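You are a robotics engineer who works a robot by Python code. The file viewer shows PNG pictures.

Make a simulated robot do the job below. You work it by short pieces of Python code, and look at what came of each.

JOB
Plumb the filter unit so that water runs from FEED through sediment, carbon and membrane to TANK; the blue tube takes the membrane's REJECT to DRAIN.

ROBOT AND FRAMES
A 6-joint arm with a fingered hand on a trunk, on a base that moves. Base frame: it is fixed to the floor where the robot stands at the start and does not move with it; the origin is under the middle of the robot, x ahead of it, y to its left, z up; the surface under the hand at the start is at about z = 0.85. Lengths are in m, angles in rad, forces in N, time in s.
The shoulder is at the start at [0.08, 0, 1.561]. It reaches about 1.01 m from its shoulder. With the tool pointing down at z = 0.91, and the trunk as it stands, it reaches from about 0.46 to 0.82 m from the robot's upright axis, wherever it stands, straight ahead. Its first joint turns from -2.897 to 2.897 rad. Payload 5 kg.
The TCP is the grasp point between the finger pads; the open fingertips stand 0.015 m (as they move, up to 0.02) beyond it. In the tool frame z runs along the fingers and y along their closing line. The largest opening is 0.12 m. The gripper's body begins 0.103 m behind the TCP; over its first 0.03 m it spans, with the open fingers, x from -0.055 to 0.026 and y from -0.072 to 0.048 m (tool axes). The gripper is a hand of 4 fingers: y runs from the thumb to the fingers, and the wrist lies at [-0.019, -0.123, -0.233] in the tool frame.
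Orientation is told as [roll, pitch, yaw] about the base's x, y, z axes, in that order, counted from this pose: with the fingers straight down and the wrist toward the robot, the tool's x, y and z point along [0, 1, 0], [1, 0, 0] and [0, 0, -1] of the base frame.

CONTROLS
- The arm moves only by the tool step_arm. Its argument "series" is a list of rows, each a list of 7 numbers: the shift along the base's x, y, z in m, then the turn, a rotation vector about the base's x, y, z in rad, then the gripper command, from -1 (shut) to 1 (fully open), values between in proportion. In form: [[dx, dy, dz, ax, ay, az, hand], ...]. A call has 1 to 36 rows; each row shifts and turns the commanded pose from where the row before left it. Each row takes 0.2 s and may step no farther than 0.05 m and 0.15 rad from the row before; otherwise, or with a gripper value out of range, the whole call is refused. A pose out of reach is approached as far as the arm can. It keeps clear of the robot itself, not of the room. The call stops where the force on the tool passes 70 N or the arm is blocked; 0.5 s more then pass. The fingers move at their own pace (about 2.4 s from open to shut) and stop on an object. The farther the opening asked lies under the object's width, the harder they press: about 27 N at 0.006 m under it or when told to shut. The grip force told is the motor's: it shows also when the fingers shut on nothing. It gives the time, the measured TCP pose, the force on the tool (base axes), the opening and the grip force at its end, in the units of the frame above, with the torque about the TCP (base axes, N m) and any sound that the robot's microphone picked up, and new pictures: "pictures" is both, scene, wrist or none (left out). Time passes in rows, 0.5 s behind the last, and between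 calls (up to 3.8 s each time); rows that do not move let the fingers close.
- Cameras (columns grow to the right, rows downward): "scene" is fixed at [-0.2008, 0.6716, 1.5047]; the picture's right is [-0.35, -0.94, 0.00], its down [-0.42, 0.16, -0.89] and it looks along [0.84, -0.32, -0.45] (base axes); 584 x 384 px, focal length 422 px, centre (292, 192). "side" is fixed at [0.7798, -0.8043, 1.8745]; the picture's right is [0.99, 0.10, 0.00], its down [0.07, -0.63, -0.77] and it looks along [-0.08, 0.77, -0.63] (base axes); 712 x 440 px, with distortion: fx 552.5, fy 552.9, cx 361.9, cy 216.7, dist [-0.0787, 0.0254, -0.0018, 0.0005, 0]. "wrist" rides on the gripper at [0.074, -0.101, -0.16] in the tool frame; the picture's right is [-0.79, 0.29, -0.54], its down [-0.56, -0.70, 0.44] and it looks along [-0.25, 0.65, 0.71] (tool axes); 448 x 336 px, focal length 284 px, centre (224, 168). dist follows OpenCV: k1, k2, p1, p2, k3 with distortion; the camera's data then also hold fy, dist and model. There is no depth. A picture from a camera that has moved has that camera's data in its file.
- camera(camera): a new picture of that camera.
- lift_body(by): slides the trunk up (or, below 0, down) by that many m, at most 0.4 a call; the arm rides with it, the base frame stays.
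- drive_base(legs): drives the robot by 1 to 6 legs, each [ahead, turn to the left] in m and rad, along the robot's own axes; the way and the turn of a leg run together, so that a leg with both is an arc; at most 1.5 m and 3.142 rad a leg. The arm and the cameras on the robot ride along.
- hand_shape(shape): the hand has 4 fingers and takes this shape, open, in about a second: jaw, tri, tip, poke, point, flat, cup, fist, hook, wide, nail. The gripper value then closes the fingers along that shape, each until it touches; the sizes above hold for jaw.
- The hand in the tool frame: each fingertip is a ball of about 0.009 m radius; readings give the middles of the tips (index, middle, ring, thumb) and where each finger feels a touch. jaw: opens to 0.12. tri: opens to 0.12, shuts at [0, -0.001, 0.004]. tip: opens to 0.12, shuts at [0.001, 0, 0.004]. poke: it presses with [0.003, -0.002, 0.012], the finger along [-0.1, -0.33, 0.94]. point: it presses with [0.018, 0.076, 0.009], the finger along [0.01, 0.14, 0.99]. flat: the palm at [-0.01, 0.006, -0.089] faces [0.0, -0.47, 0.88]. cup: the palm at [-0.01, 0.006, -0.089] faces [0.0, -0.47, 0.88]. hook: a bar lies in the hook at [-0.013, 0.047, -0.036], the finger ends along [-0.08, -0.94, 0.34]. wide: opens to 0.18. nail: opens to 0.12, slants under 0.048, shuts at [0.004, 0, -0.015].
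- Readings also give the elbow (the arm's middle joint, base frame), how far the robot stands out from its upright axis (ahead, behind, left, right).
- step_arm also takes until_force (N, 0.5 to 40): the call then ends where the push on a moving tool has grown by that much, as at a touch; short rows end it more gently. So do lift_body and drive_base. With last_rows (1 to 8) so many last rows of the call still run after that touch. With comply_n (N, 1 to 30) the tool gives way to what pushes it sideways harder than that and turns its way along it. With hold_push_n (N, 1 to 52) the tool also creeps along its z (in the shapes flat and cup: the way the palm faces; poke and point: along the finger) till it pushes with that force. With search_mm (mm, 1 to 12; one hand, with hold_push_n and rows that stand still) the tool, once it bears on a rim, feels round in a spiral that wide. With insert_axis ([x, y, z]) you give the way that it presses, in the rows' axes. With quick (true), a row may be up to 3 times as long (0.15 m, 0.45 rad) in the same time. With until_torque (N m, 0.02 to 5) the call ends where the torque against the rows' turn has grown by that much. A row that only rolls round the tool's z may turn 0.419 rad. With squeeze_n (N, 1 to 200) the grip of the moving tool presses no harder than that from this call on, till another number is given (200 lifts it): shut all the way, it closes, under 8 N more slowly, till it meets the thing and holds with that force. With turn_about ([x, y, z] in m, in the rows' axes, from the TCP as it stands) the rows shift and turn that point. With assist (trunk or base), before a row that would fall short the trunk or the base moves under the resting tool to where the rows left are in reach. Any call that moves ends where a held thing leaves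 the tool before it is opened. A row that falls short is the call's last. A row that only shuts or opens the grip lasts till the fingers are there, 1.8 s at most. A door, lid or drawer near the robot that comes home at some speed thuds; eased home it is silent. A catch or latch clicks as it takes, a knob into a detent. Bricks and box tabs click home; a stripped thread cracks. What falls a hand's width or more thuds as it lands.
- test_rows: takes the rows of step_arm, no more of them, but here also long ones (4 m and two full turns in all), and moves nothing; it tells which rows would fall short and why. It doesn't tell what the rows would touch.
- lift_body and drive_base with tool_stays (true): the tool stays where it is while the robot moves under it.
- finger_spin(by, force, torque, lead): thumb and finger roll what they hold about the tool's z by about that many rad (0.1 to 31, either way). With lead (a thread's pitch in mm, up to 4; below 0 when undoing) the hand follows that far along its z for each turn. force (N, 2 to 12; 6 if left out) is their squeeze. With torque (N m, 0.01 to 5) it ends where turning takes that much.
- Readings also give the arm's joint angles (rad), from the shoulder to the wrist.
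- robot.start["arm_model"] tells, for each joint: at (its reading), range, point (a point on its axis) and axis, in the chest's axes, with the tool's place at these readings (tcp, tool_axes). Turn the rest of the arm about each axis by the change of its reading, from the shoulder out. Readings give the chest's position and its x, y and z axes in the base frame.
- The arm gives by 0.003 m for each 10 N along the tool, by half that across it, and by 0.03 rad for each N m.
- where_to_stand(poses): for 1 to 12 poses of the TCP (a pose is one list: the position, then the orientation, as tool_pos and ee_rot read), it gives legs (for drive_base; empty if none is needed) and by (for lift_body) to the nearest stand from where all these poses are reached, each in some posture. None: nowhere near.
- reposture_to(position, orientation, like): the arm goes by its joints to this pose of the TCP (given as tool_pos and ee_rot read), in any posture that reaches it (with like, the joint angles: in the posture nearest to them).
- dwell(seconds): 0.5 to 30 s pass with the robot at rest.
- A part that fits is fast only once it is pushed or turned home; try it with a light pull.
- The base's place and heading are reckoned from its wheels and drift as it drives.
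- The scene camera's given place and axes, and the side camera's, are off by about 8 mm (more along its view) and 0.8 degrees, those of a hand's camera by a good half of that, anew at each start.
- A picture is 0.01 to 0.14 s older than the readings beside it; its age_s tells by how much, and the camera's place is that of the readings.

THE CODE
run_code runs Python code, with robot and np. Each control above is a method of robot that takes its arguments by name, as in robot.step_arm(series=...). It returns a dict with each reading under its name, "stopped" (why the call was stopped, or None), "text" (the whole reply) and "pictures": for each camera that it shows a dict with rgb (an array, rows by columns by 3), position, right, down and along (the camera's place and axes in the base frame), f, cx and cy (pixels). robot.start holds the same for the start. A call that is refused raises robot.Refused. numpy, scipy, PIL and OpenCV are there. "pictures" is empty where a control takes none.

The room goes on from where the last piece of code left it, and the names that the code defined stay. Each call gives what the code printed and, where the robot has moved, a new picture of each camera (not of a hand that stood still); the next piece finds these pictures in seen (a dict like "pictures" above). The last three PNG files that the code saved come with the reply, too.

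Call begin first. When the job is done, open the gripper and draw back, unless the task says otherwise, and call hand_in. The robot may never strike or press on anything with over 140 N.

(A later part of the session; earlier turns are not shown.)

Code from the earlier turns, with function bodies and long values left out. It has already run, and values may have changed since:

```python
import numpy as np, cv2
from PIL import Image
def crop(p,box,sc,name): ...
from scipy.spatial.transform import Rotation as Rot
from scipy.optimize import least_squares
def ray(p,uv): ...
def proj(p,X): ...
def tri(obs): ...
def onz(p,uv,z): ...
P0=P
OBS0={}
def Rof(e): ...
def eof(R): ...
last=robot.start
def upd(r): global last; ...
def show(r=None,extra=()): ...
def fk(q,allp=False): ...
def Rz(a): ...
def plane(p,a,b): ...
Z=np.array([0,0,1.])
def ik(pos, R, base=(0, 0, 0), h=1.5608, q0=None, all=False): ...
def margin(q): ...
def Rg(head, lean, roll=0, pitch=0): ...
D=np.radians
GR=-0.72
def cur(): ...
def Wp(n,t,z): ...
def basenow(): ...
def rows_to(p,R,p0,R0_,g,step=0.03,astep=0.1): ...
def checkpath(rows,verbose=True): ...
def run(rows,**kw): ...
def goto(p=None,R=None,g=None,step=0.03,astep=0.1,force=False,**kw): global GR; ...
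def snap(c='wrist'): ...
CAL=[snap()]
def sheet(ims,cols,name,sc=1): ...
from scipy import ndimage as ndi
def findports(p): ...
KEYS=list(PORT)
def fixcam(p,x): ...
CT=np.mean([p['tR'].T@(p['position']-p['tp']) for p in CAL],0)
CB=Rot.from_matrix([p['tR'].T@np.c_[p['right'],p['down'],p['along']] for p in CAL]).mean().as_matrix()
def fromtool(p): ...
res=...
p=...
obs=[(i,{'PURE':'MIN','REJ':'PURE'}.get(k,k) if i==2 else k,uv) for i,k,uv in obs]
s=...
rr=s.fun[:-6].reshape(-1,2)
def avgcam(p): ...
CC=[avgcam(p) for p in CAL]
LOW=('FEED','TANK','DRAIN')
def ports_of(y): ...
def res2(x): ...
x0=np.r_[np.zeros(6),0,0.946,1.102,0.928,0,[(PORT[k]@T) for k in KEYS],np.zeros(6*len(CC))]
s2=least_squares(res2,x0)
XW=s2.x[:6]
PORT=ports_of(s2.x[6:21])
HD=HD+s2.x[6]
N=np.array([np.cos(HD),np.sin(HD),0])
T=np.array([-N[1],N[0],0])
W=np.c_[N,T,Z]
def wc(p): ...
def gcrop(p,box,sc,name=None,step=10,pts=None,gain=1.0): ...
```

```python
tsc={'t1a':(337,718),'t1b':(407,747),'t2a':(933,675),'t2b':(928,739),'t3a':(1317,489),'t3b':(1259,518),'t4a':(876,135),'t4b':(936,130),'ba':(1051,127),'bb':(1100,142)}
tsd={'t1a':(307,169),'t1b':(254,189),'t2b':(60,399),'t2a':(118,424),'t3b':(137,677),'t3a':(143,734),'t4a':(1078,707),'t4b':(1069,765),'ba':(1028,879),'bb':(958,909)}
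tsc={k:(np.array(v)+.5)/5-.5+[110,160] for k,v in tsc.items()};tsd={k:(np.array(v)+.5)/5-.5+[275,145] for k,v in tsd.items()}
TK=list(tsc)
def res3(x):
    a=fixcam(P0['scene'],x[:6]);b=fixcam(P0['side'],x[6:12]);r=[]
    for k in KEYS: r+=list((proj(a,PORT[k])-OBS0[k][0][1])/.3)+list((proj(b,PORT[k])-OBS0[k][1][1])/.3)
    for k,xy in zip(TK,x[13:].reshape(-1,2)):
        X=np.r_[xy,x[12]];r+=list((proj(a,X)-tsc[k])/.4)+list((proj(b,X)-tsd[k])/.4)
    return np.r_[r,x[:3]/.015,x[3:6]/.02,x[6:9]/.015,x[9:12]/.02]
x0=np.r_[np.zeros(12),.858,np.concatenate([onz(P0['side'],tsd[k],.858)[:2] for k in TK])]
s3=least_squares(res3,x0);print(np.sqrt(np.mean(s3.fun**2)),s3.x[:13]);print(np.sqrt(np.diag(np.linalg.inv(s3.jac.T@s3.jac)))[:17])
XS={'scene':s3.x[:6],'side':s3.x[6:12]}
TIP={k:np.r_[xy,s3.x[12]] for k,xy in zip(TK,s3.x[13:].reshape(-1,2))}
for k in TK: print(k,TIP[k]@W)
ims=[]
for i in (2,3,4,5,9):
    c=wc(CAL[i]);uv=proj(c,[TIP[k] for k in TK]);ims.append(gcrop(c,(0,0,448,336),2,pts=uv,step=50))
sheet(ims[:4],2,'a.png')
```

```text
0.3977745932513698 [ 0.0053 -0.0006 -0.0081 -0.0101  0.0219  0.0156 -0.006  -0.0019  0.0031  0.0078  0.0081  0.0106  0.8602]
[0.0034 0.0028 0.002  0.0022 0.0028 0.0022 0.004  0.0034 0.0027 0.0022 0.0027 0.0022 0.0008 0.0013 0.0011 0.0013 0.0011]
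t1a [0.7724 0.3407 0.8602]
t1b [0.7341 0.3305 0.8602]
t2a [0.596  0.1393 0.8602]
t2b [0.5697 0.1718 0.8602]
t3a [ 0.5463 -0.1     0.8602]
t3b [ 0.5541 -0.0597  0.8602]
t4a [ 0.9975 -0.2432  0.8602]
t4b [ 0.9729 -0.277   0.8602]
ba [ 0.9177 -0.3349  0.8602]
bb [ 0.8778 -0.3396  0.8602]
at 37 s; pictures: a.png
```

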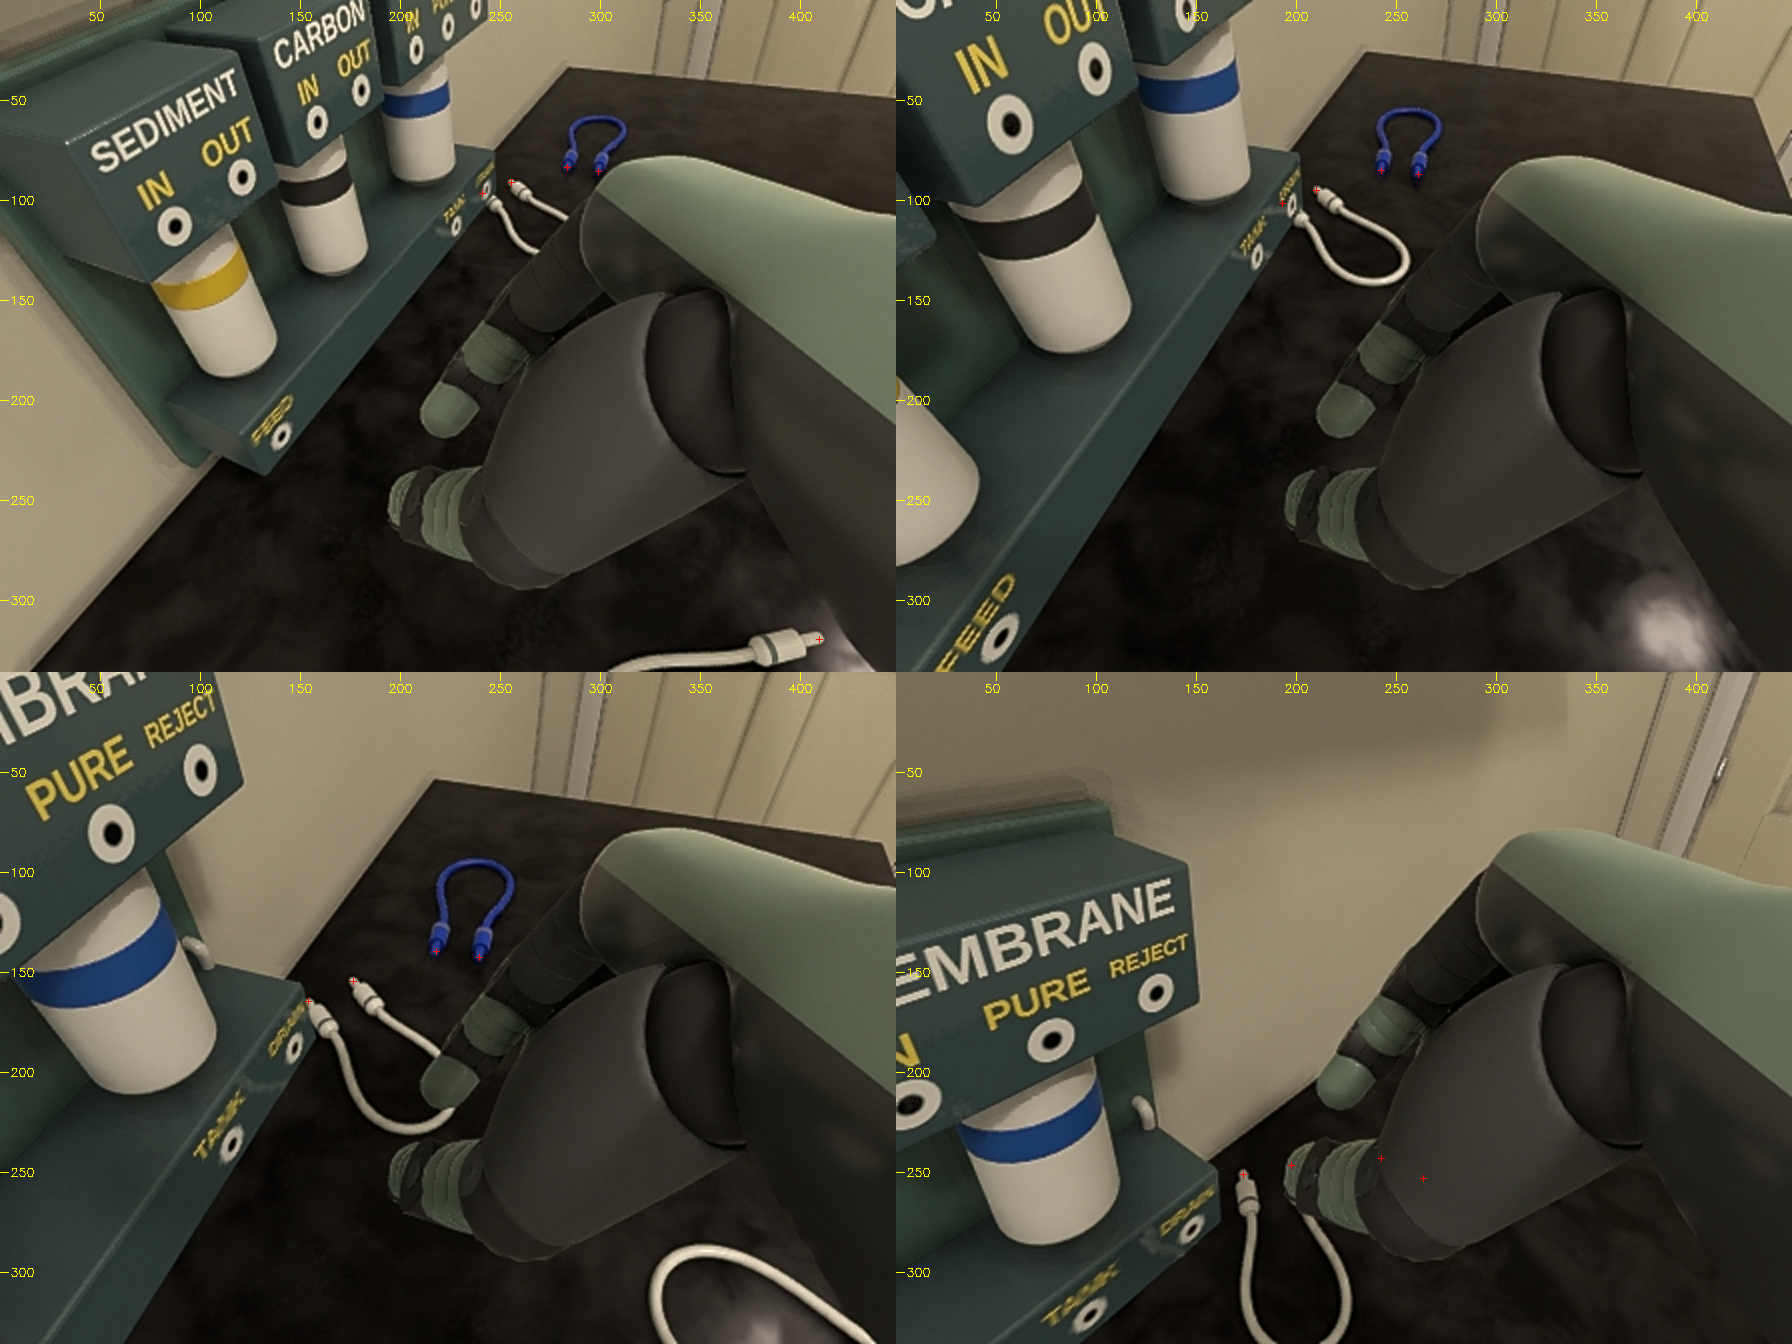

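```python
def fx(c,p=None):
    p=p or robot.camera(camera=c)['pictures'][c]
    return fixcam(p,XS[c])
b,h=basenow();print(np.array([b[0],b[1],0])@W,b[2]-HD)
HEAD={}
for t,(l,r_) in {'t1':('t1a','t1b'),'t2':('t2a','t2b'),'t3':('t3a','t3b'),'t4':('t4a','t4b'),'b':('bb','ba')}.items():
    d=(TIP[l]-TIP[r_]);hd=np.arctan2(d[1],d[0])-np.pi/2;HEAD[t]=hd
    u=np.array([np.cos(hd),np.sin(hd),0]);g=TIP[l]-0.026*u
    print(t,'head rel',round(np.degrees(hd-HD)),g@W)
    for ln in (20,35):
      for ro in (0,):
        out=[]
        for h in (1.56,1.5,1.45,1.4,1.35,1.3,1.25):
            S=ik(g,Rg(hd,D(ln),D(ro)),b,h,all=True)
            out.append('%.2f:%s'%(h,'-' if not S else '%.2f'%margin(S[1])))
        print('   ',ln,ro,out,np.round(S[1],2) if S else '')
for k in KEYS:
    out=[]
    for h in (1.56,1.5,1.45,1.4,1.35,1.3,1.25):
        S=ik(PORT[k]-0.012*N,Rg(HD,D(35)),b,h,all=True);out.append('%.2f:%s'%(h,'-' if not S else '%.2f'%margin(S[1])))
    print(k,out)
```

```text
[0.139  0.0003 0.    ] 0.0004971216758259955
t1 head rel -75 [0.7657 0.3658 0.8602]
    20 0 ['1.56:-', '1.50:-', '1.45:-', '1.40:-', '1.35:-', '1.30:-', '1.25:-'] 
    35 0 ['1.56:-', '1.50:-', '1.45:-', '1.40:-', '1.35:-', '1.30:-', '1.25:-'] 
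t2 head rel -141 [0.6162 0.1557 0.8602]
    20 0 ['1.56:0.32', '1.50:0.04', '1.45:-0.11', '1.40:-0.24', '1.35:-0.35', '1.30:-0.45', '1.25:-0.54'] [-0.22  0.57  0.    1.54  0.84 -2.55 -1.31]
    35 0 ['1.56:-', '1.50:-', '1.45:-0.06', '1.40:-0.25', '1.35:-0.39', '1.30:-0.50', '1.25:-0.60'] [-0.25  0.66  0.    1.28  0.77 -2.6  -1.24]
t3 head rel -191 [ 0.5719 -0.105   0.8602]
    20 0 ['1.56:0.16', '1.50:-0.01', '1.45:-0.14', '1.40:-0.25', '1.35:-0.35', '1.30:-0.45', '1.25:-0.53'] [ 0.52  0.42  0.    1.82  1.   -2.53 -1.02]
    35 0 ['1.56:-', '1.50:-0.03', '1.45:-0.19', '1.40:-0.31', '1.35:-0.42', '1.30:-0.52', '1.25:-0.59'] [ 0.49  0.49  0.    1.59  1.02 -2.6  -0.9 ]
t4 head rel -36 [ 0.9765 -0.2279  0.8602]
    20 0 ['1.56:-', '1.50:-', '1.45:-', '1.40:-', '1.35:-', '1.30:-', '1.25:-'] 
    35 0 ['1.56:-', '1.50:-', '1.45:-', '1.40:-', '1.35:-', '1.30:-', '1.25:0.49'] [ 0.06  1.04  0.    0.54 -0.86 -1.52  2.38]
b head rel -263 [ 0.8809 -0.3654  0.8602]
    20 0 ['1.56:-', '1.50:-', '1.45:-', '1.40:-', '1.35:-', '1.30:-', '1.25:-'] 
    35 0 ['1.56:-', '1.50:-', '1.45:-', '1.40:-', '1.35:-', '1.30:-', '1.25:-'] 
FEED ['1.56:-', '1.50:-', '1.45:0.58', '1.40:0.51', '1.35:0.41', '1.30:0.33', '1.25:0.26']
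SIN ['1.56:0.48', '1.50:0.37', '1.45:0.29', '1.40:0.22', '1.35:0.16', '1.30:0.11', '1.25:0.06']
SOUT ['1.56:0.49', '1.50:0.38', '1.45:0.30', '1.40:0.23', '1.35:0.17', '1.30:0.11', '1.25:0.06']
CIN ['1.56:0.52', '1.50:0.41', '1.45:0.33', '1.40:0.26', '1.35:0.19', '1.30:0.13', '1.25:0.07']
COUT ['1.56:0.55', '1.50:0.44', '1.45:0.36', '1.40:0.28', '1.35:0.21', '1.30:0.14', '1.25:0.09']
MIN ['1.56:0.62', '1.50:0.50', '1.45:0.41', '1.40:0.33', '1.35:0.25', '1.30:0.18', '1.25:0.11']
PURE ['1.56:0.66', '1.50:0.55', '1.45:0.45', '1.40:0.36', '1.35:0.28', '1.30:0.21', '1.25:0.14']
REJ ['1.56:0.72', '1.50:0.59', '1.45:0.50', '1.40:0.40', '1.35:0.32', '1.30:0.24', '1.25:0.17']
TANK ['1.56:0.70', '1.50:0.90', '1.45:0.78', '1.40:0.68', '1.35:0.58', '1.30:0.48', '1.25:0.39']
DRAIN ['1.56:0.70', '1.50:0.98', '1.45:0.86', '1.40:0.75', '1.35:0.65', '1.30:0.55', '1.25:0.45']
at 37 s; pictures: none, as the robot has not moved
```

```python
import datetime;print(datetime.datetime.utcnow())
def trunk(h,stay=True):
    by=h-last['chest position'][2]
    if abs(by)<0.005: return
    r=upd(robot.lift_body(by=float(by),tool_stays=stay))
    if r['stopped']: print('trunk stop',r['stopped'])
goto(Wp(0.68,0.05,1.0),Rg(HD+D(-10),D(25)))
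trunk(1.54)
hd=HEAD['t2'];u=np.array([np.cos(hd),np.sin(hd),0]);g=TIP['t2a']-0.026*u
goto(Wp(0.64,0.1,0.97),Rg(HD+D(-70),D(25)))
goto(g+[0,0,0.06],Rg(hd,D(25)))
show(extra=['joint angles','chest position'])
p=wc(snap());gcrop(p,(100,130,330,336),5,'a.png',pts=proj(p,[TIP['t2a'],TIP['t2b']]))
```

```text
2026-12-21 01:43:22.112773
  path margin -0.14 jump 0.10 q [-0.48  0.23  2.04 -0.95 -2.14  1.78]
Traceback (most recent call last):
  File "code17", line 8, in <module>
    goto(Wp(0.68,0.05,1.0),Rg(HD+D(-10),D(25)))
    ~~~~^^^^^^^^^^^^^^^^^^^^^^^^^^^^^^^^^^^^^^^
  File "code7", line 36, in goto
    if not checkpath(rows,False) and not force: raise Exception('path not ok')
                                                ^^^^^^^^^^^^^^^^^^^^^^^^^^^^^^
Exception: path not ok
at 37 s; pictures: none, as the robot has not moved
```

```python
trunk(1.54)
goto(Wp(0.70,0.05,1.0),Rg(HD+D(-10),D(25)))
hd=HEAD['t2'];u=np.array([np.cos(hd),np.sin(hd),0]);g=TIP['t2a']-0.026*u
goto(Wp(0.66,0.1,0.95),Rg(HD+D(-70),D(25)))
goto(g+[0,0,0.04],Rg(hd,D(25)))
show(extra=['joint angles','chest position'])
p=wc(snap());gcrop(p,(100,130,330,336),5,'a.png',pts=proj(p,[TIP['t2a'],TIP['t2b']]))
```

```text
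err [-0.0008 -0.0018  0.0015] 0.006
  path margin -0.21 jump 6.17 q [-0.45  0.52  1.01 -0.35 -2.22 -3.  ]
Traceback (most recent call last):
  File "code18", line 5, in <module>
    goto(Wp(0.66,0.1,0.95),Rg(HD+D(-70),D(25)))
    ~~~~^^^^^^^^^^^^^^^^^^^^^^^^^^^^^^^^^^^^^^^
  File "code7", line 36, in goto
    if not checkpath(rows,False) and not force: raise Exception('path not ok')
                                                ^^^^^^^^^^^^^^^^^^^^^^^^^^^^^^
Exception: path not ok
at 41 s; pictures: scene, wrist, side
```

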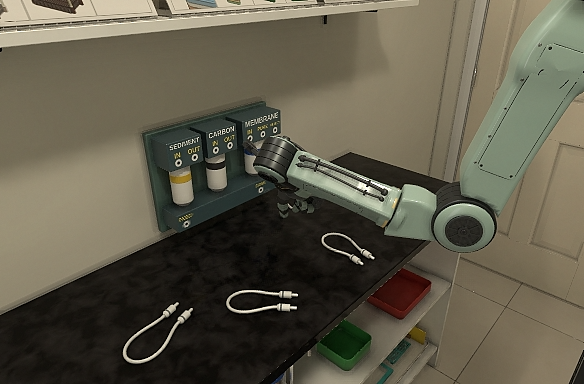

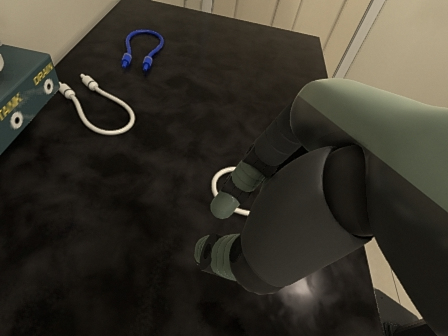

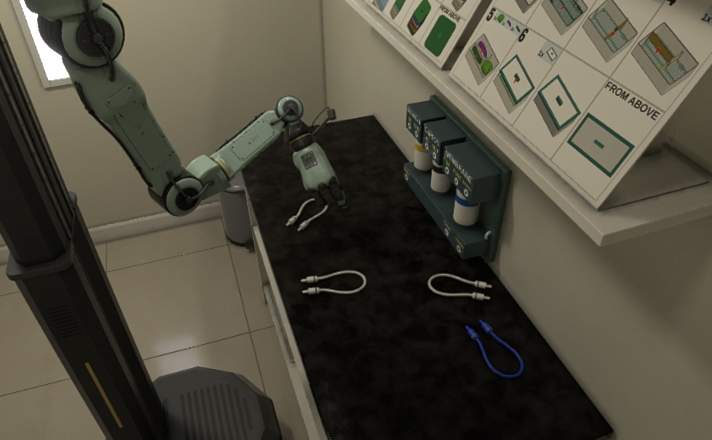

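```python
def pose(w): return Wp(*w[:3]),Rg(HD+D(w[3]),D(w[4]),D(w[5]) if len(w)>5 else 0,D(w[6]) if len(w)>6 else 0)
def path_rows(ws,g=None,step=0.03,astep=0.1):
    p0,Rc=cur();rows=[]
    for w in ws:
        p,R=pose(w) if not isinstance(w[1],np.ndarray) else w
        rows+=rows_to(p,R,p0,Rc,GR if g is None else g,step,astep);p0,Rc=p,R
    return rows
def path(ws,step=0.03,astep=0.1,dry=False,**kw):
    rows=path_rows(ws,None,step,astep)
    ok=checkpath(rows,True)
    if dry: return ok
    if not ok: raise Exception('path not ok')
    return run(rows,**kw)
gw=g@W
ws=[(0.70,0.02,0.95,30,25),(0.70,0.0,0.93,90,25),(0.66,0.03,0.91,150,25),(gw[0],gw[1],0.90,219,25)]
if path(ws,dry=True):
    path(ws);show(extra=['joint angles','chest position'])
    p=wc(snap());gcrop(p,(100,130,330,336),5,'a.png',pts=proj(p,[TIP['t2a'],TIP['t2b']]))
```

```text
path margin 0.05 jump 0.18 q [-0.23  0.59  0.73  0.44 -1.95 -1.84]
  path margin 0.05 jump 0.18 q [-0.23  0.59  0.73  0.44 -1.95 -1.84]
t 49.8 pos [0.4963, 0.4023, 0.9031] rot [0.434, 0.001, 2.682] F [-0.2, -0.3, 0.5] T [-0.02, -0.01, 0.02] w 0.016 gf 0.1 stop None
   joint angles [-0.229, 0.6, 0.0, 0.733, 0.44, -1.957, -1.836]
   chest position [0.1261, 0.0602, 1.5375]
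at 50 s; pictures: scene, wrist, side, a.png
```

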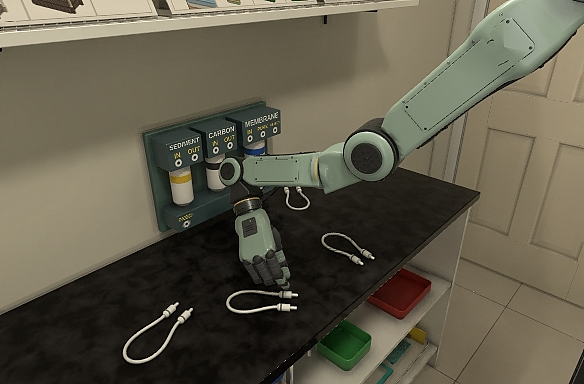

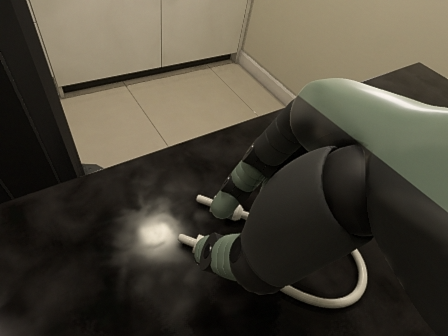

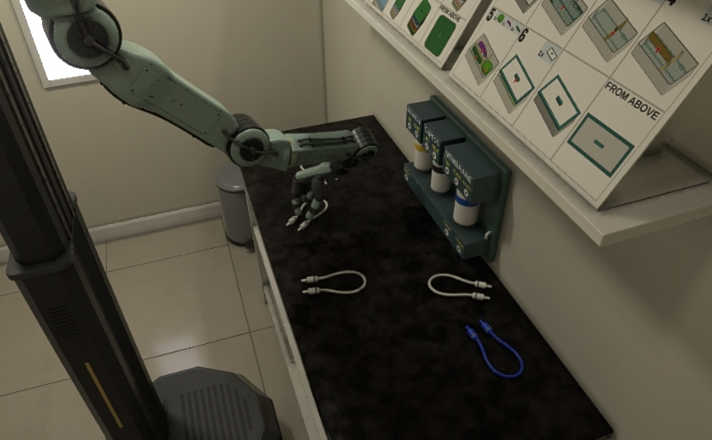

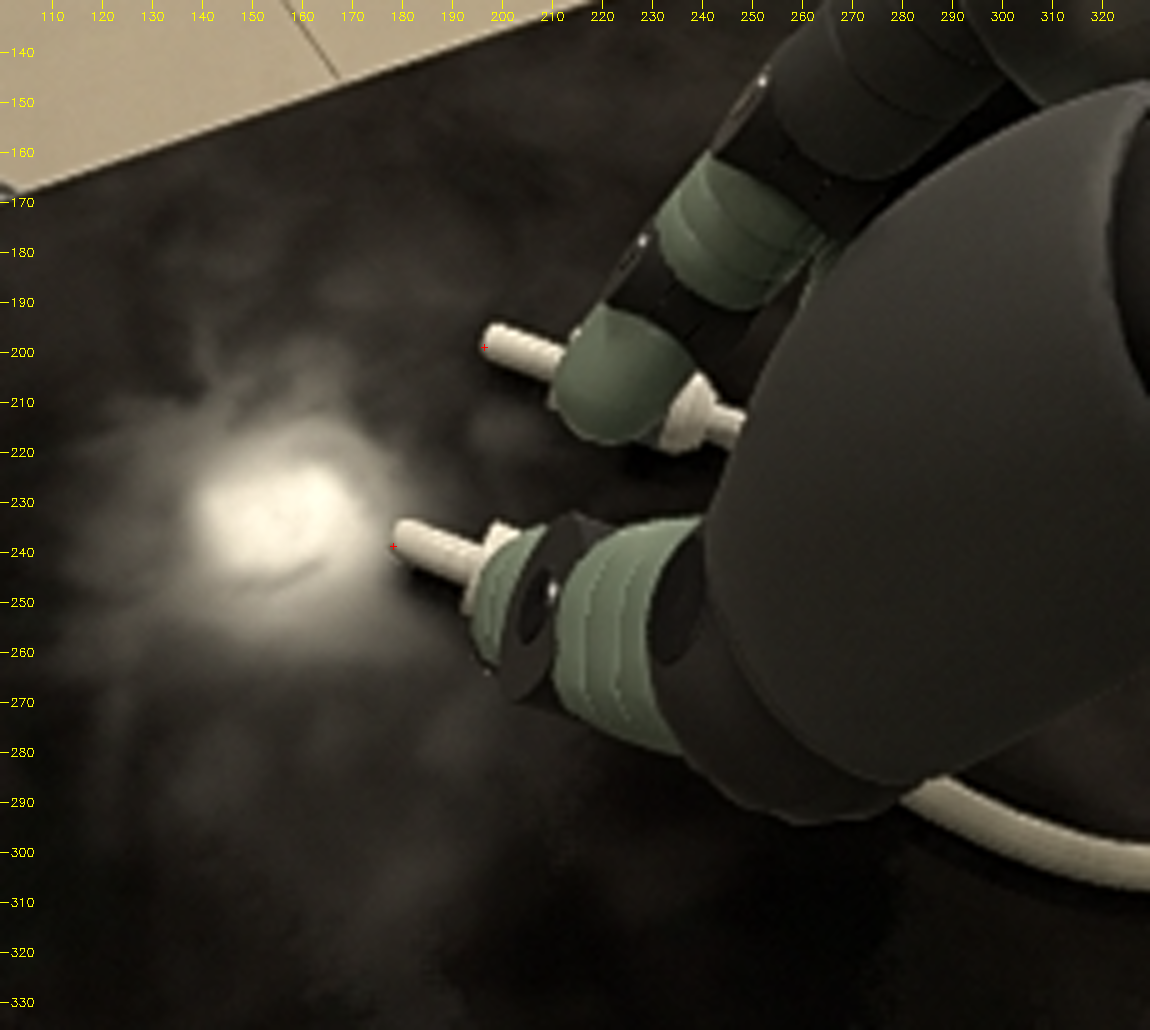

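```python
V=[]
for dd,dz,hh in ((0.04,0.035,219),(0.035,0.04,185),(0.045,0.03,235)):
    pp=(g-dd*u)@W
    try:
        path([(pp[0],pp[1],0.86+dz,hh,25)]);upd(robot.dwell(seconds=0.5));V.append(wc(snap()))
    except Exception as e: print(e)
ims=[]
for p in V:
    c=proj(p,TIP['t2a']-0.02*u);ims.append(gcrop(p,(c[0]-50,c[1]-70,c[0]+50,c[1]+40),6,pts=proj(p,[TIP['t2a'],TIP['t2b']])))
sheet(ims,len(ims),'a.png')
```

```text
out of reach at [0.6473 0.1808 0.895 ]
  path margin 0.14 jump 0.19 q [-0.24  0.69  0.55  0.44 -1.87 -1.87]
path not ok
  path margin 0.07 jump 0.08 q [-0.11  0.49  0.92  0.67 -1.77 -1.38]
  out of reach at [0.6473 0.1809 0.8932]
  path margin 0.23 jump 0.14 q [-0.21  0.73  0.45  0.52 -1.75 -1.75]
path not ok
at 52 s; pictures: scene, wrist, side, a.png
```

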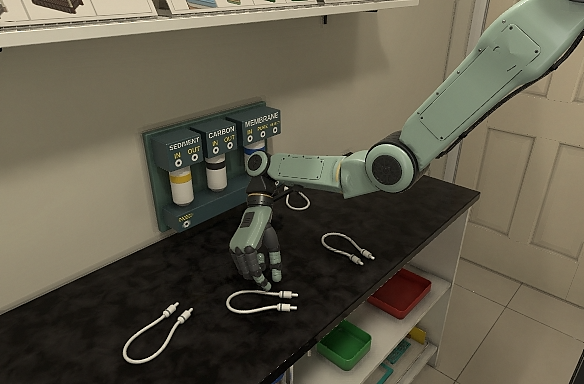

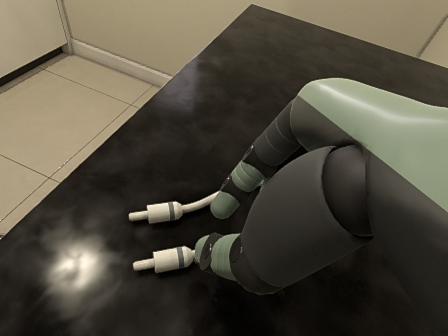

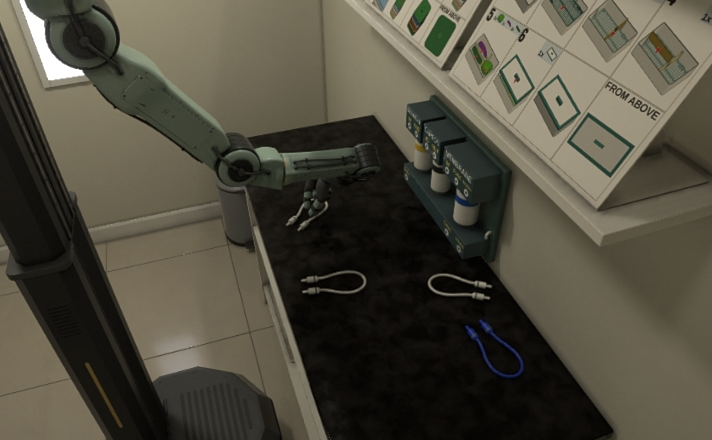

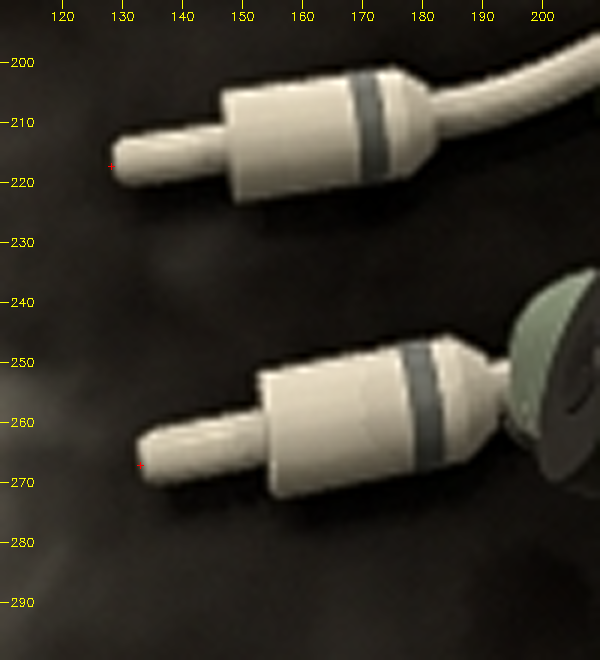

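```python
SH=dict(rs=0.0033,ls=0.016,rb=0.008,lb=0.024,lc=0.005,rc=0.0045)
def sdf2(a,r,sh=SH):
    def box(a0,a1,R):
        dx=np.maximum(a0-a,a-a1);dy=r-R
        return np.hypot(np.maximum(dx,0),np.maximum(dy,0))+np.minimum(np.maximum(dx,dy),0)
    c=0.0015
    stem=box(-0.005,sh['ls']-c,sh['rs']-c)-c
    body=box(-sh['lb']-sh['lc'],0,sh['rb'])
    k=(sh['rb']-sh['rc'])/sh['lc'];cone=(r-(sh['rb']+k*(a+sh['lb'])))/np.hypot(1,k)
    tube=box(-sh['lb']-sh['lc']-0.004,-sh['lb'],0.0033)
    return np.minimum(np.minimum(stem,np.maximum(body,cone)),tube)
def rays(p,uv):
    if p.get('dist') is not None:
        K=np.array([[p['f'],0,p['cx']],[0,p['fy'],p['cy']],[0,0,1.]]);xy=cv2.undistortPoints(np.array(uv,float)[:,None],K,np.array(p['dist']))[:,0]
    else: xy=(np.array(uv)-[p['cx'],p['cy']])/p['f']
    d=p['along']+xy[:,:1]*p['right']+xy[:,1:]*p['down'];return d/np.linalg.norm(d,axis=1)[:,None]
def raysd(p,dirs,S,u,sh=SH,ret=False):
    o=p['position'];c=S-0.005*u;s0=dirs@(c-o)
    def ev(ss):
        X=o+dirs[:,None,:]*ss[:,:,None]-S;a=X@u;r=np.sqrt(np.maximum((X*X).sum(2)-a*a,0));return sdf2(a,r,sh),a
    ss=s0[:,None]+np.linspace(-.03,.03,61);d,a=ev(ss);i=d.argmin(1);ii=np.arange(len(i))
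    ss=ss[ii,i][:,None]+np.linspace(-.001,.001,21);d,a=ev(ss);i=d.argmin(1)
    px=d[ii,i]/((c-o)@p['along'])*p['f']
    return (px,a[ii,i]) if ret else px
def score(rgb,blue=False):
    a=rgb.astype(float)
    return a[...,2]-a[...,0]*0.7-a[...,1]*0.3 if blue else a[...,0]
def edges(p,S,u,thr=75,blue=False,band=5,amin=-0.03):
    c=proj(p,S-0.005*u);Rr=int(0.035/((S-p['position'])@p['along'])*p['f'])+band
    x0,y0=max(int(c[0])-Rr,0),max(int(c[1])-Rr,0);sub=p['rgb'][y0:int(c[1])+Rr,x0:int(c[0])+Rr]
    big=cv2.resize(sub,None,fx=4,fy=4,interpolation=cv2.INTER_LINEAR)
    m=score(big,blue)>thr
    bf=big.astype(float);green=(bf[...,1]-bf[...,0]>1.5)&(bf[...,1]>50)&(bf[...,1]-bf[...,2]>14)
    gm=ndi.binary_dilation(ndi.binary_opening(green,iterations=3),iterations=7)
    cs=cv2.findContours(m.astype(np.uint8),cv2.RETR_EXTERNAL,cv2.CHAIN_APPROX_NONE)[0]
    if not cs: return np.zeros((0,2))
    pts=np.vstack([k[:,0] for k in cs])[::2]
    pts=pts[~gm[pts[:,1],pts[:,0]]]
    uv=(pts+.5)/4-.5+[x0,y0]
    d,a=raysd(p,rays(p,uv),S,u,ret=True)
    return uv[(np.abs(d)<band)&(a>amin)]
def outline(S,u,sh=SH):
    e1=np.cross(u,[0.3,0.2,0.93]);e1/=np.linalg.norm(e1);e2=np.cross(u,e1);th=np.linspace(0,2*np.pi,36)
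    cir=lambda a,r:S+a*u+r*(np.cos(th)[:,None]*e1+np.sin(th)[:,None]*e2)
    return [np.vstack([cir(0,sh['rs']),cir(sh['ls']-0.001,sh['rs']),cir(sh['ls'],sh['rs']-0.001)]),np.vstack([cir(0,sh['rb']),cir(-sh['lb'],sh['rb']),cir(-sh['lb']-sh['lc'],sh['rc'])])]
def overlay(p,plugs,c=None,half=45,sc=6,pts=None,gain=1.0,marks=None):
    if c is None: c=proj(p,plugs[0][0])
    H,Wd=p['rgb'].shape[:2]
    x0=int(np.clip(c[0]-half,0,Wd-2*half));y0=int(np.clip(c[1]-half,0,H-2*half))
    im=gcrop(p,(x0,y0,x0+2*half,y0+2*half),sc,gain=gain,pts=marks)
    f=lambda uv:np.round((uv-[x0,y0]+.5)*sc-.5).astype(np.int32)
    for S,u in plugs:
        for o in outline(S,u): cv2.polylines(im,[cv2.convexHull(f(proj(p,o)))],True,(255,0,0),1)
    if pts is not None:
        for q in f(pts): cv2.circle(im,tuple(map(int,q)),1,(0,255,255),-1)
    return im
def uvec(h,pt=0): return np.array([np.cos(h)*np.cos(pt),np.sin(h)*np.cos(pt),np.sin(pt)])
p=V[0];S0=[TIP[k]-0.016*u for k in ('t2a','t2b')]
E=[edges(p,S,u) for S in S0];DR=[rays(p,e) for e in E]
def rf(x):
    sh=dict(zip(SH,x[6:]));return np.concatenate([raysd(p,DR[i],np.r_[x[3*i:3*i+2],0.860],uvec(x[3*i+2]),sh) for i in (0,1)])
sf=least_squares(rf,np.r_[S0[0][:2],hd,S0[1][:2],hd,list(SH.values())],loss='cauchy',f_scale=0.3,x_scale=[1e-3,1e-3,.02]*2+[1e-3]*6,diff_step=None)
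x=sf.x;print(dict(zip(SH,np.round(x[6:],5))),np.sqrt(np.mean(sf.fun**2)),np.degrees(x[[2,5]]-HD),(np.r_[x[:2],.86]-S0[0])@W,np.linalg.norm(x[:2]-x[3:5]))
SH.update(dict(zip(SH,x[6:])))
PL=[(np.r_[x[3*i:3*i+2],0.86],uvec(x[3*i+2])) for i in (0,1)]
Image.fromarray(overlay(p,PL,c=(160,238),half=50,sc=8,pts=np.vstack(E))).save('a.png')
```

```text
{'rs': np.float64(0.0031), 'ls': np.float64(0.01483), 'rb': np.float64(0.00727), 'lb': np.float64(0.02413), 'lc': np.float64(0.00388), 'rc': np.float64(0.00457)} 0.584937871690277 [-141.7367 -141.9894] [-0.0015 -0.0002 -0.0002] 0.04167671669365871
at 52 s; pictures: a.png
```

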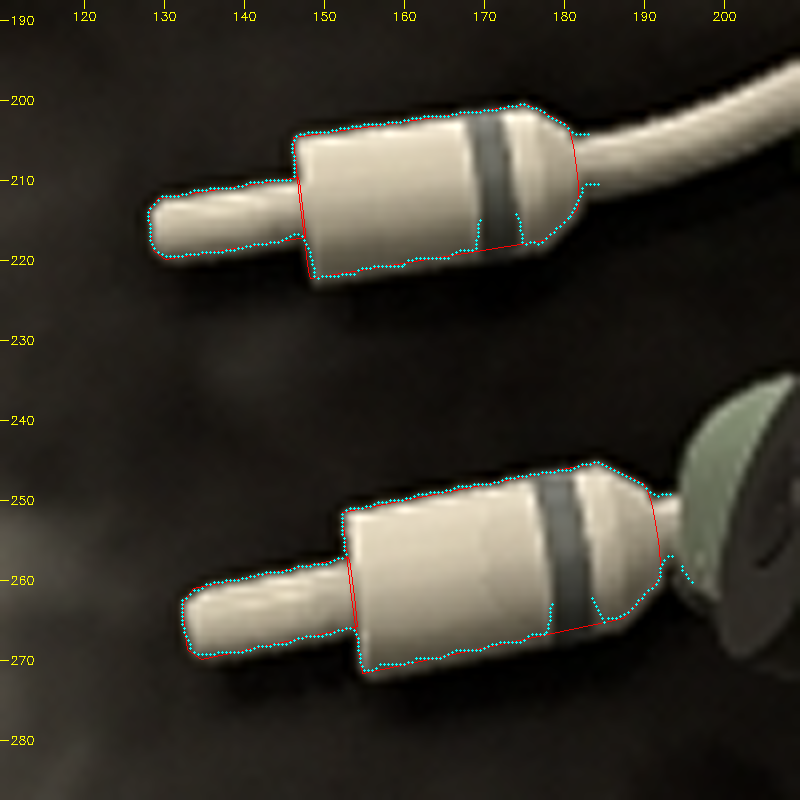

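```python
def toolof(p):
    a=avgcam(p);R=np.c_[a['right'],a['down'],a['along']]@CB.T;return a['position']-R@CT,R
def look():
    p=snap();c=wc(p);c['tp'],c['tR']=toolof(p);return c
def rel(d=(0,0,0),rv=(0,0,0),n=1,g=None,**kw):
    global GR
    if g is not None: GR=g
    return run([list(np.array(d,float)/n)+list(np.array(rv,float)/n)+[GR]]*n,**kw)
def gw_(w): return w/0.06-1
PINCH=np.array([0.001,0,0.004])
S,u=PL[0];hd=np.arctan2(u[1],u[0]);Rgr=Rg(hd,D(25));gp=S-0.0135*u-Rgr@PINCH
trunk(1.52)
goto(gp+[0,0,0.025],Rgr,g=gw_(0.024),force=True);show(extra=['joint angles','fingertips'])
c=look();print('err',(c['tp']-gp)@W,Rot.from_matrix(Rgr@c['tR'].T).as_rotvec())
d=gp+[0,0,0.007]-c['tp']
rel(d,Rot.from_matrix(Rgr@c['tR'].T).as_rotvec(),n=3,until_force=4);show(extra=['joint angles','fingertips'])
c=look();print('err',(c['tp']-gp)@W)
Image.fromarray(overlay(c,PL,c=(215,225),half=60,sc=7)).save('a.png')
```

```text
t 54.4 pos [0.4944, 0.4056, 0.8888] rot [0.43, -0.007, 2.668] F [0.0, 0.5, -0.1] T [0.01, -0.01, 0.0] w 0.022 gf 0.1 stop None
   joint angles [-0.229, 0.593, 0.0, 0.747, 0.457, -1.958, -1.82]
   fingertips [[0.0006, 0.0211, 0.0044], [-0.0122, -0.0038, -0.0562], [-0.0328, -0.0077, -0.0647], [-0.0002, -0.0224, 0.004]]
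err [-0.0013  0.0013  0.0256] [-0.0078 -0.0033  0.0041]
t 55.7 pos [0.4958, 0.4047, 0.8698] rot [0.441, 0.003, 2.673] F [-0.9, 0.5, -0.1] T [0.0, 0.03, -0.03] w 0.022 gf 0.1 stop None
   joint angles [-0.232, 0.649, 0.0, 0.581, 0.429, -1.866, -1.868]
   fingertips [[0.0006, 0.0211, 0.0044], [-0.0122, -0.0038, -0.0562], [-0.0328, -0.0077, -0.0647], [-0.0002, -0.0224, 0.004]]
err [ 0.0002 -0.0002  0.0065]
at 56 s; pictures: scene, wrist, side, a.png
```

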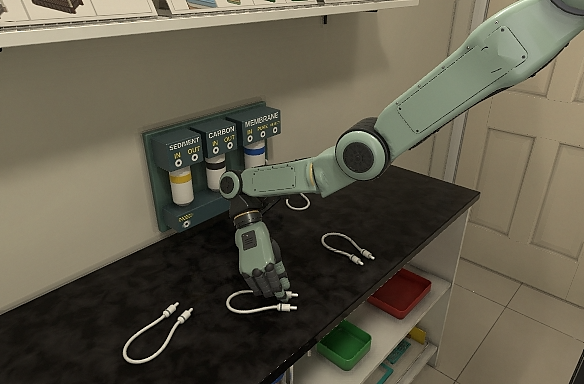

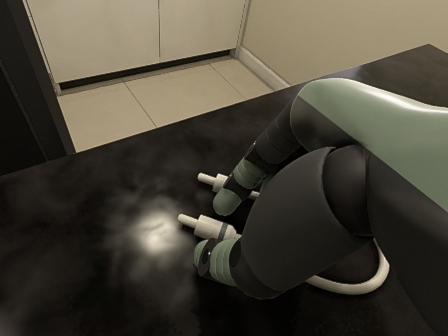

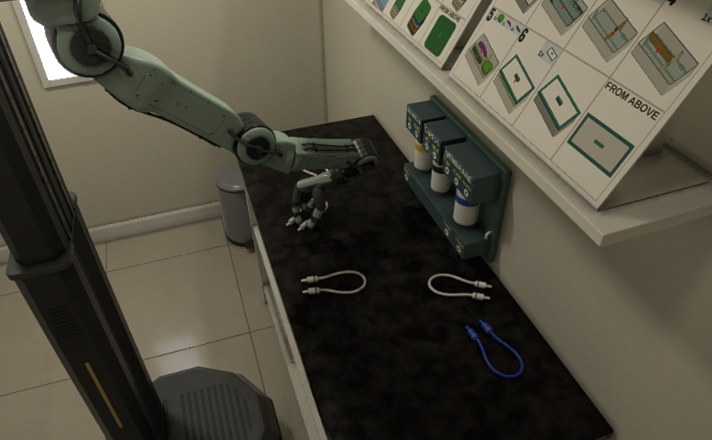

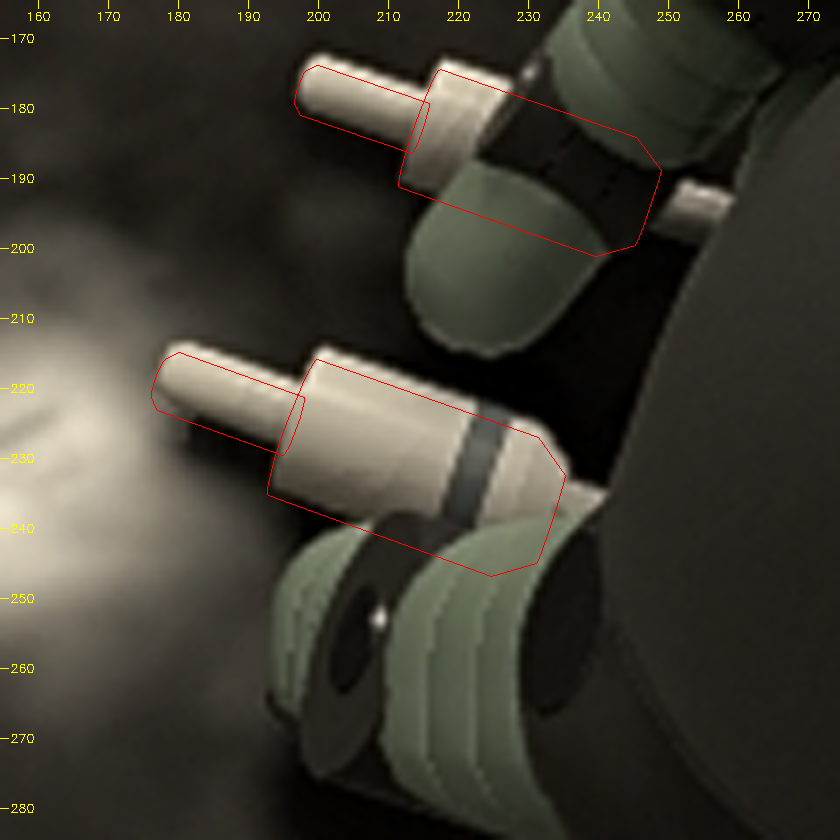

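```python
r=rel([0,0,-0.010],n=10,until_force=2.5);print(r['text'])
c=look();print('err',(c['tp']-gp)@W)
```

```text
STOPPED stopped in row 6: the force on the tool changed by as much as was asked; the commanded pose now lies on the row's line, as far along as the tool got
time: 57.4
tool_pos: [0.4968, 0.4042, 0.8662]
ee_rot: [0.441, 0.005, 2.673]
wrist_force: [0.0, -0.5, 0.1]
torque: [0.01, -0.02, -0.02]
width: 0.0224
gripper_force: 0.0
shape: tip
fingertips: [[0.0006, 0.0211, 0.0044], [-0.0122, -0.0038, -0.0562], [-0.0328, -0.0077, -0.0647], [-0.0002, -0.0224, 0.004]]
touch: [-, -, -, [-0.0081, -0.024, 0.0147]]
joint angles: [-0.232, 0.663, 0.0, 0.546, 0.426, -1.843, -1.876]
elbow: [0.4197, 0.2661, 1.2261]
joints allow a turn about the tool's z of: [3.84, 0.0]
trunk travel left (down, up): [-0.802, 0.038]
robot x, y, heading: [0.1189, 0.063, 0.433]
stands out: [0.707, 0.296, 0.338, 0.338]
chest position: [0.1264, 0.059, 1.523]
chest axes: [[0.9073, 0.4204, 0.0], [-0.4204, 0.9073, 0.0], [0.0, 0.0001, 1.0]]
stopped in row 6: the force on the tool changed by as much as was asked; the commanded pose now lies on the row's line, as far along as the tool got
err [ 0.0004 -0.0006  0.0021]
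at 57 s; pictures: scene, wrist, side
```

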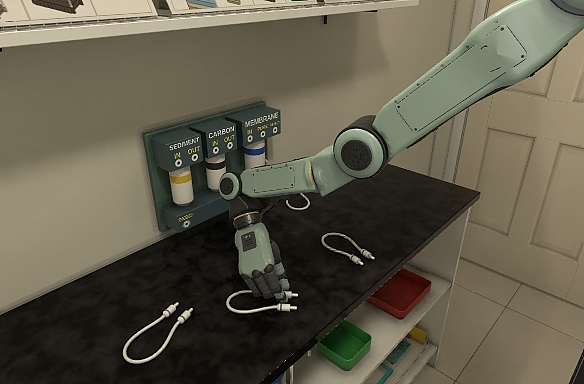

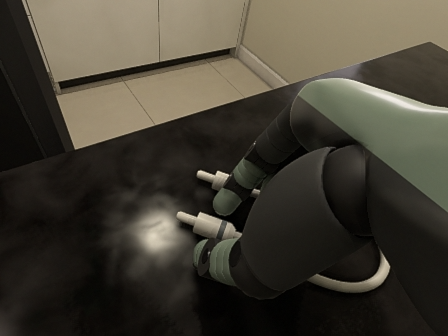

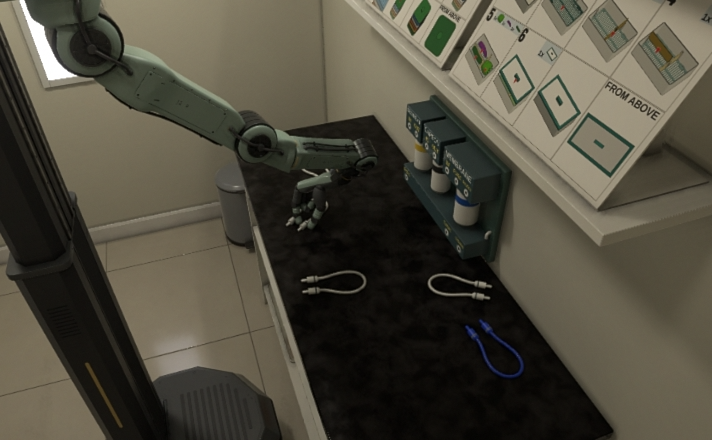

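```python
r=rel([0,0,0],n=3,g=-1);show(extra=['fingertips','touch'])
c=look()
Image.fromarray(overlay(c,PL,c=(215,225),half=60,sc=7)).save('a.png')
```

```text
t 58.9 pos [0.4969, 0.4041, 0.8667] rot [0.441, 0.005, 2.673] F [-0.6, -1.2, 2.6] T [0.02, -0.03, -0.03] w 0.0064 gf 27.7 stop None
   fingertips [[0.0037, 0.0101, 0.0045], [-0.0127, -0.0038, -0.0623], [-0.0326, -0.008, -0.0724], [-0.0019, -0.0135, 0.0026]]
   touch [[0.0024, 0.0051, 0.0057], None, None, [-0.0022, -0.0063, 0.0062]]
at 59 s; pictures: scene, wrist, side, a.png
```

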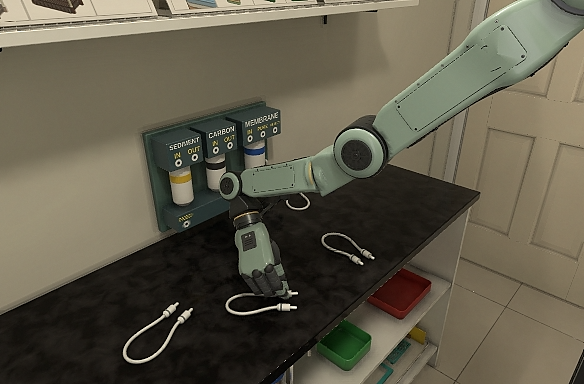

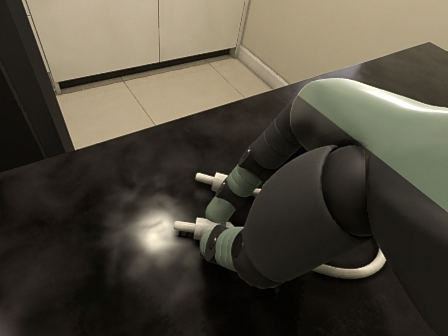

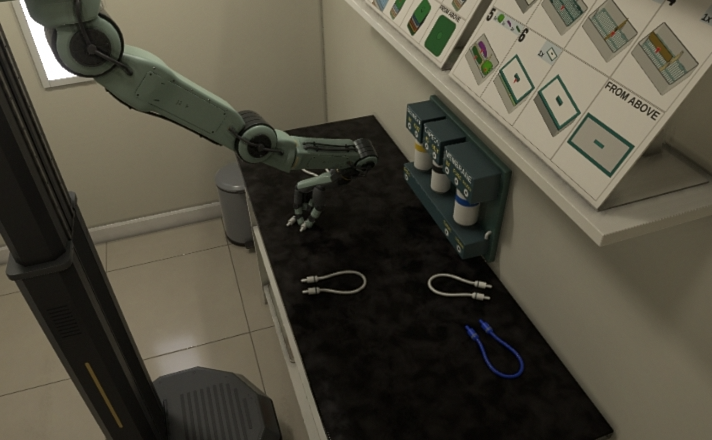

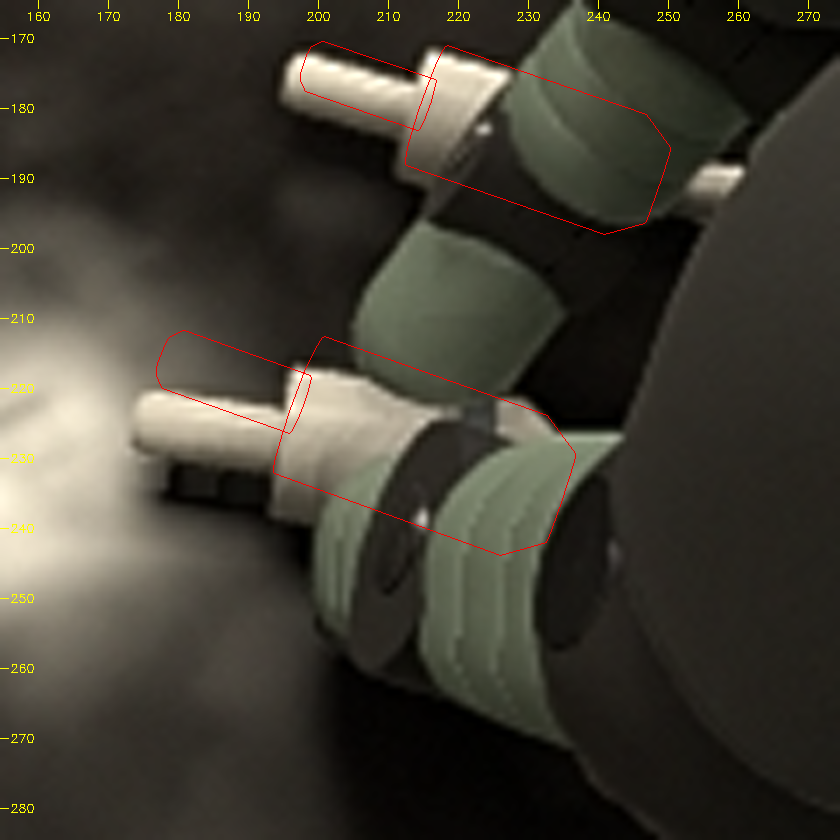

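```python
def views(X=None,half=60,name='a.png',wr=True,gain=1.3):
    X=cur()[0] if X is None else X
    ims=[]
    for cn in ('scene','side'):
        p=fx(cn);ims.append(overlay(p,[],c=proj(p,X),half=half,sc=int(720/(2*half)),gain=gain))
    sheet(ims,2,name)
rel([0,0,0.04],n=8);show(extra=['fingertips','touch'])
c=look();Image.fromarray(overlay(c,[],c=(215,225),half=60,sc=7)).save('b.png')
views()
```

```text
STOPPED stopped in row 5: the held thing left the tool; the commanded pose is now the measured one
t 60.2 pos [0.498, 0.4031, 0.8799] rot [0.443, 0.003, 2.673] F [-0.6, -0.6, 0.0] T [-0.06, -0.06, 0.01] w 0.0001 gf 27.3 stop stopped in row 5: the held thing left the tool; the commanded pose is now the measured one
   fingertips [[0.003, 0.0063, 0.0053], [-0.0112, -0.0041, -0.0574], [-0.0324, -0.0084, -0.0662], [-0.0007, -0.006, 0.0027]]
   touch None
at 60 s; pictures: scene, wrist, side, b.png, a.png
```

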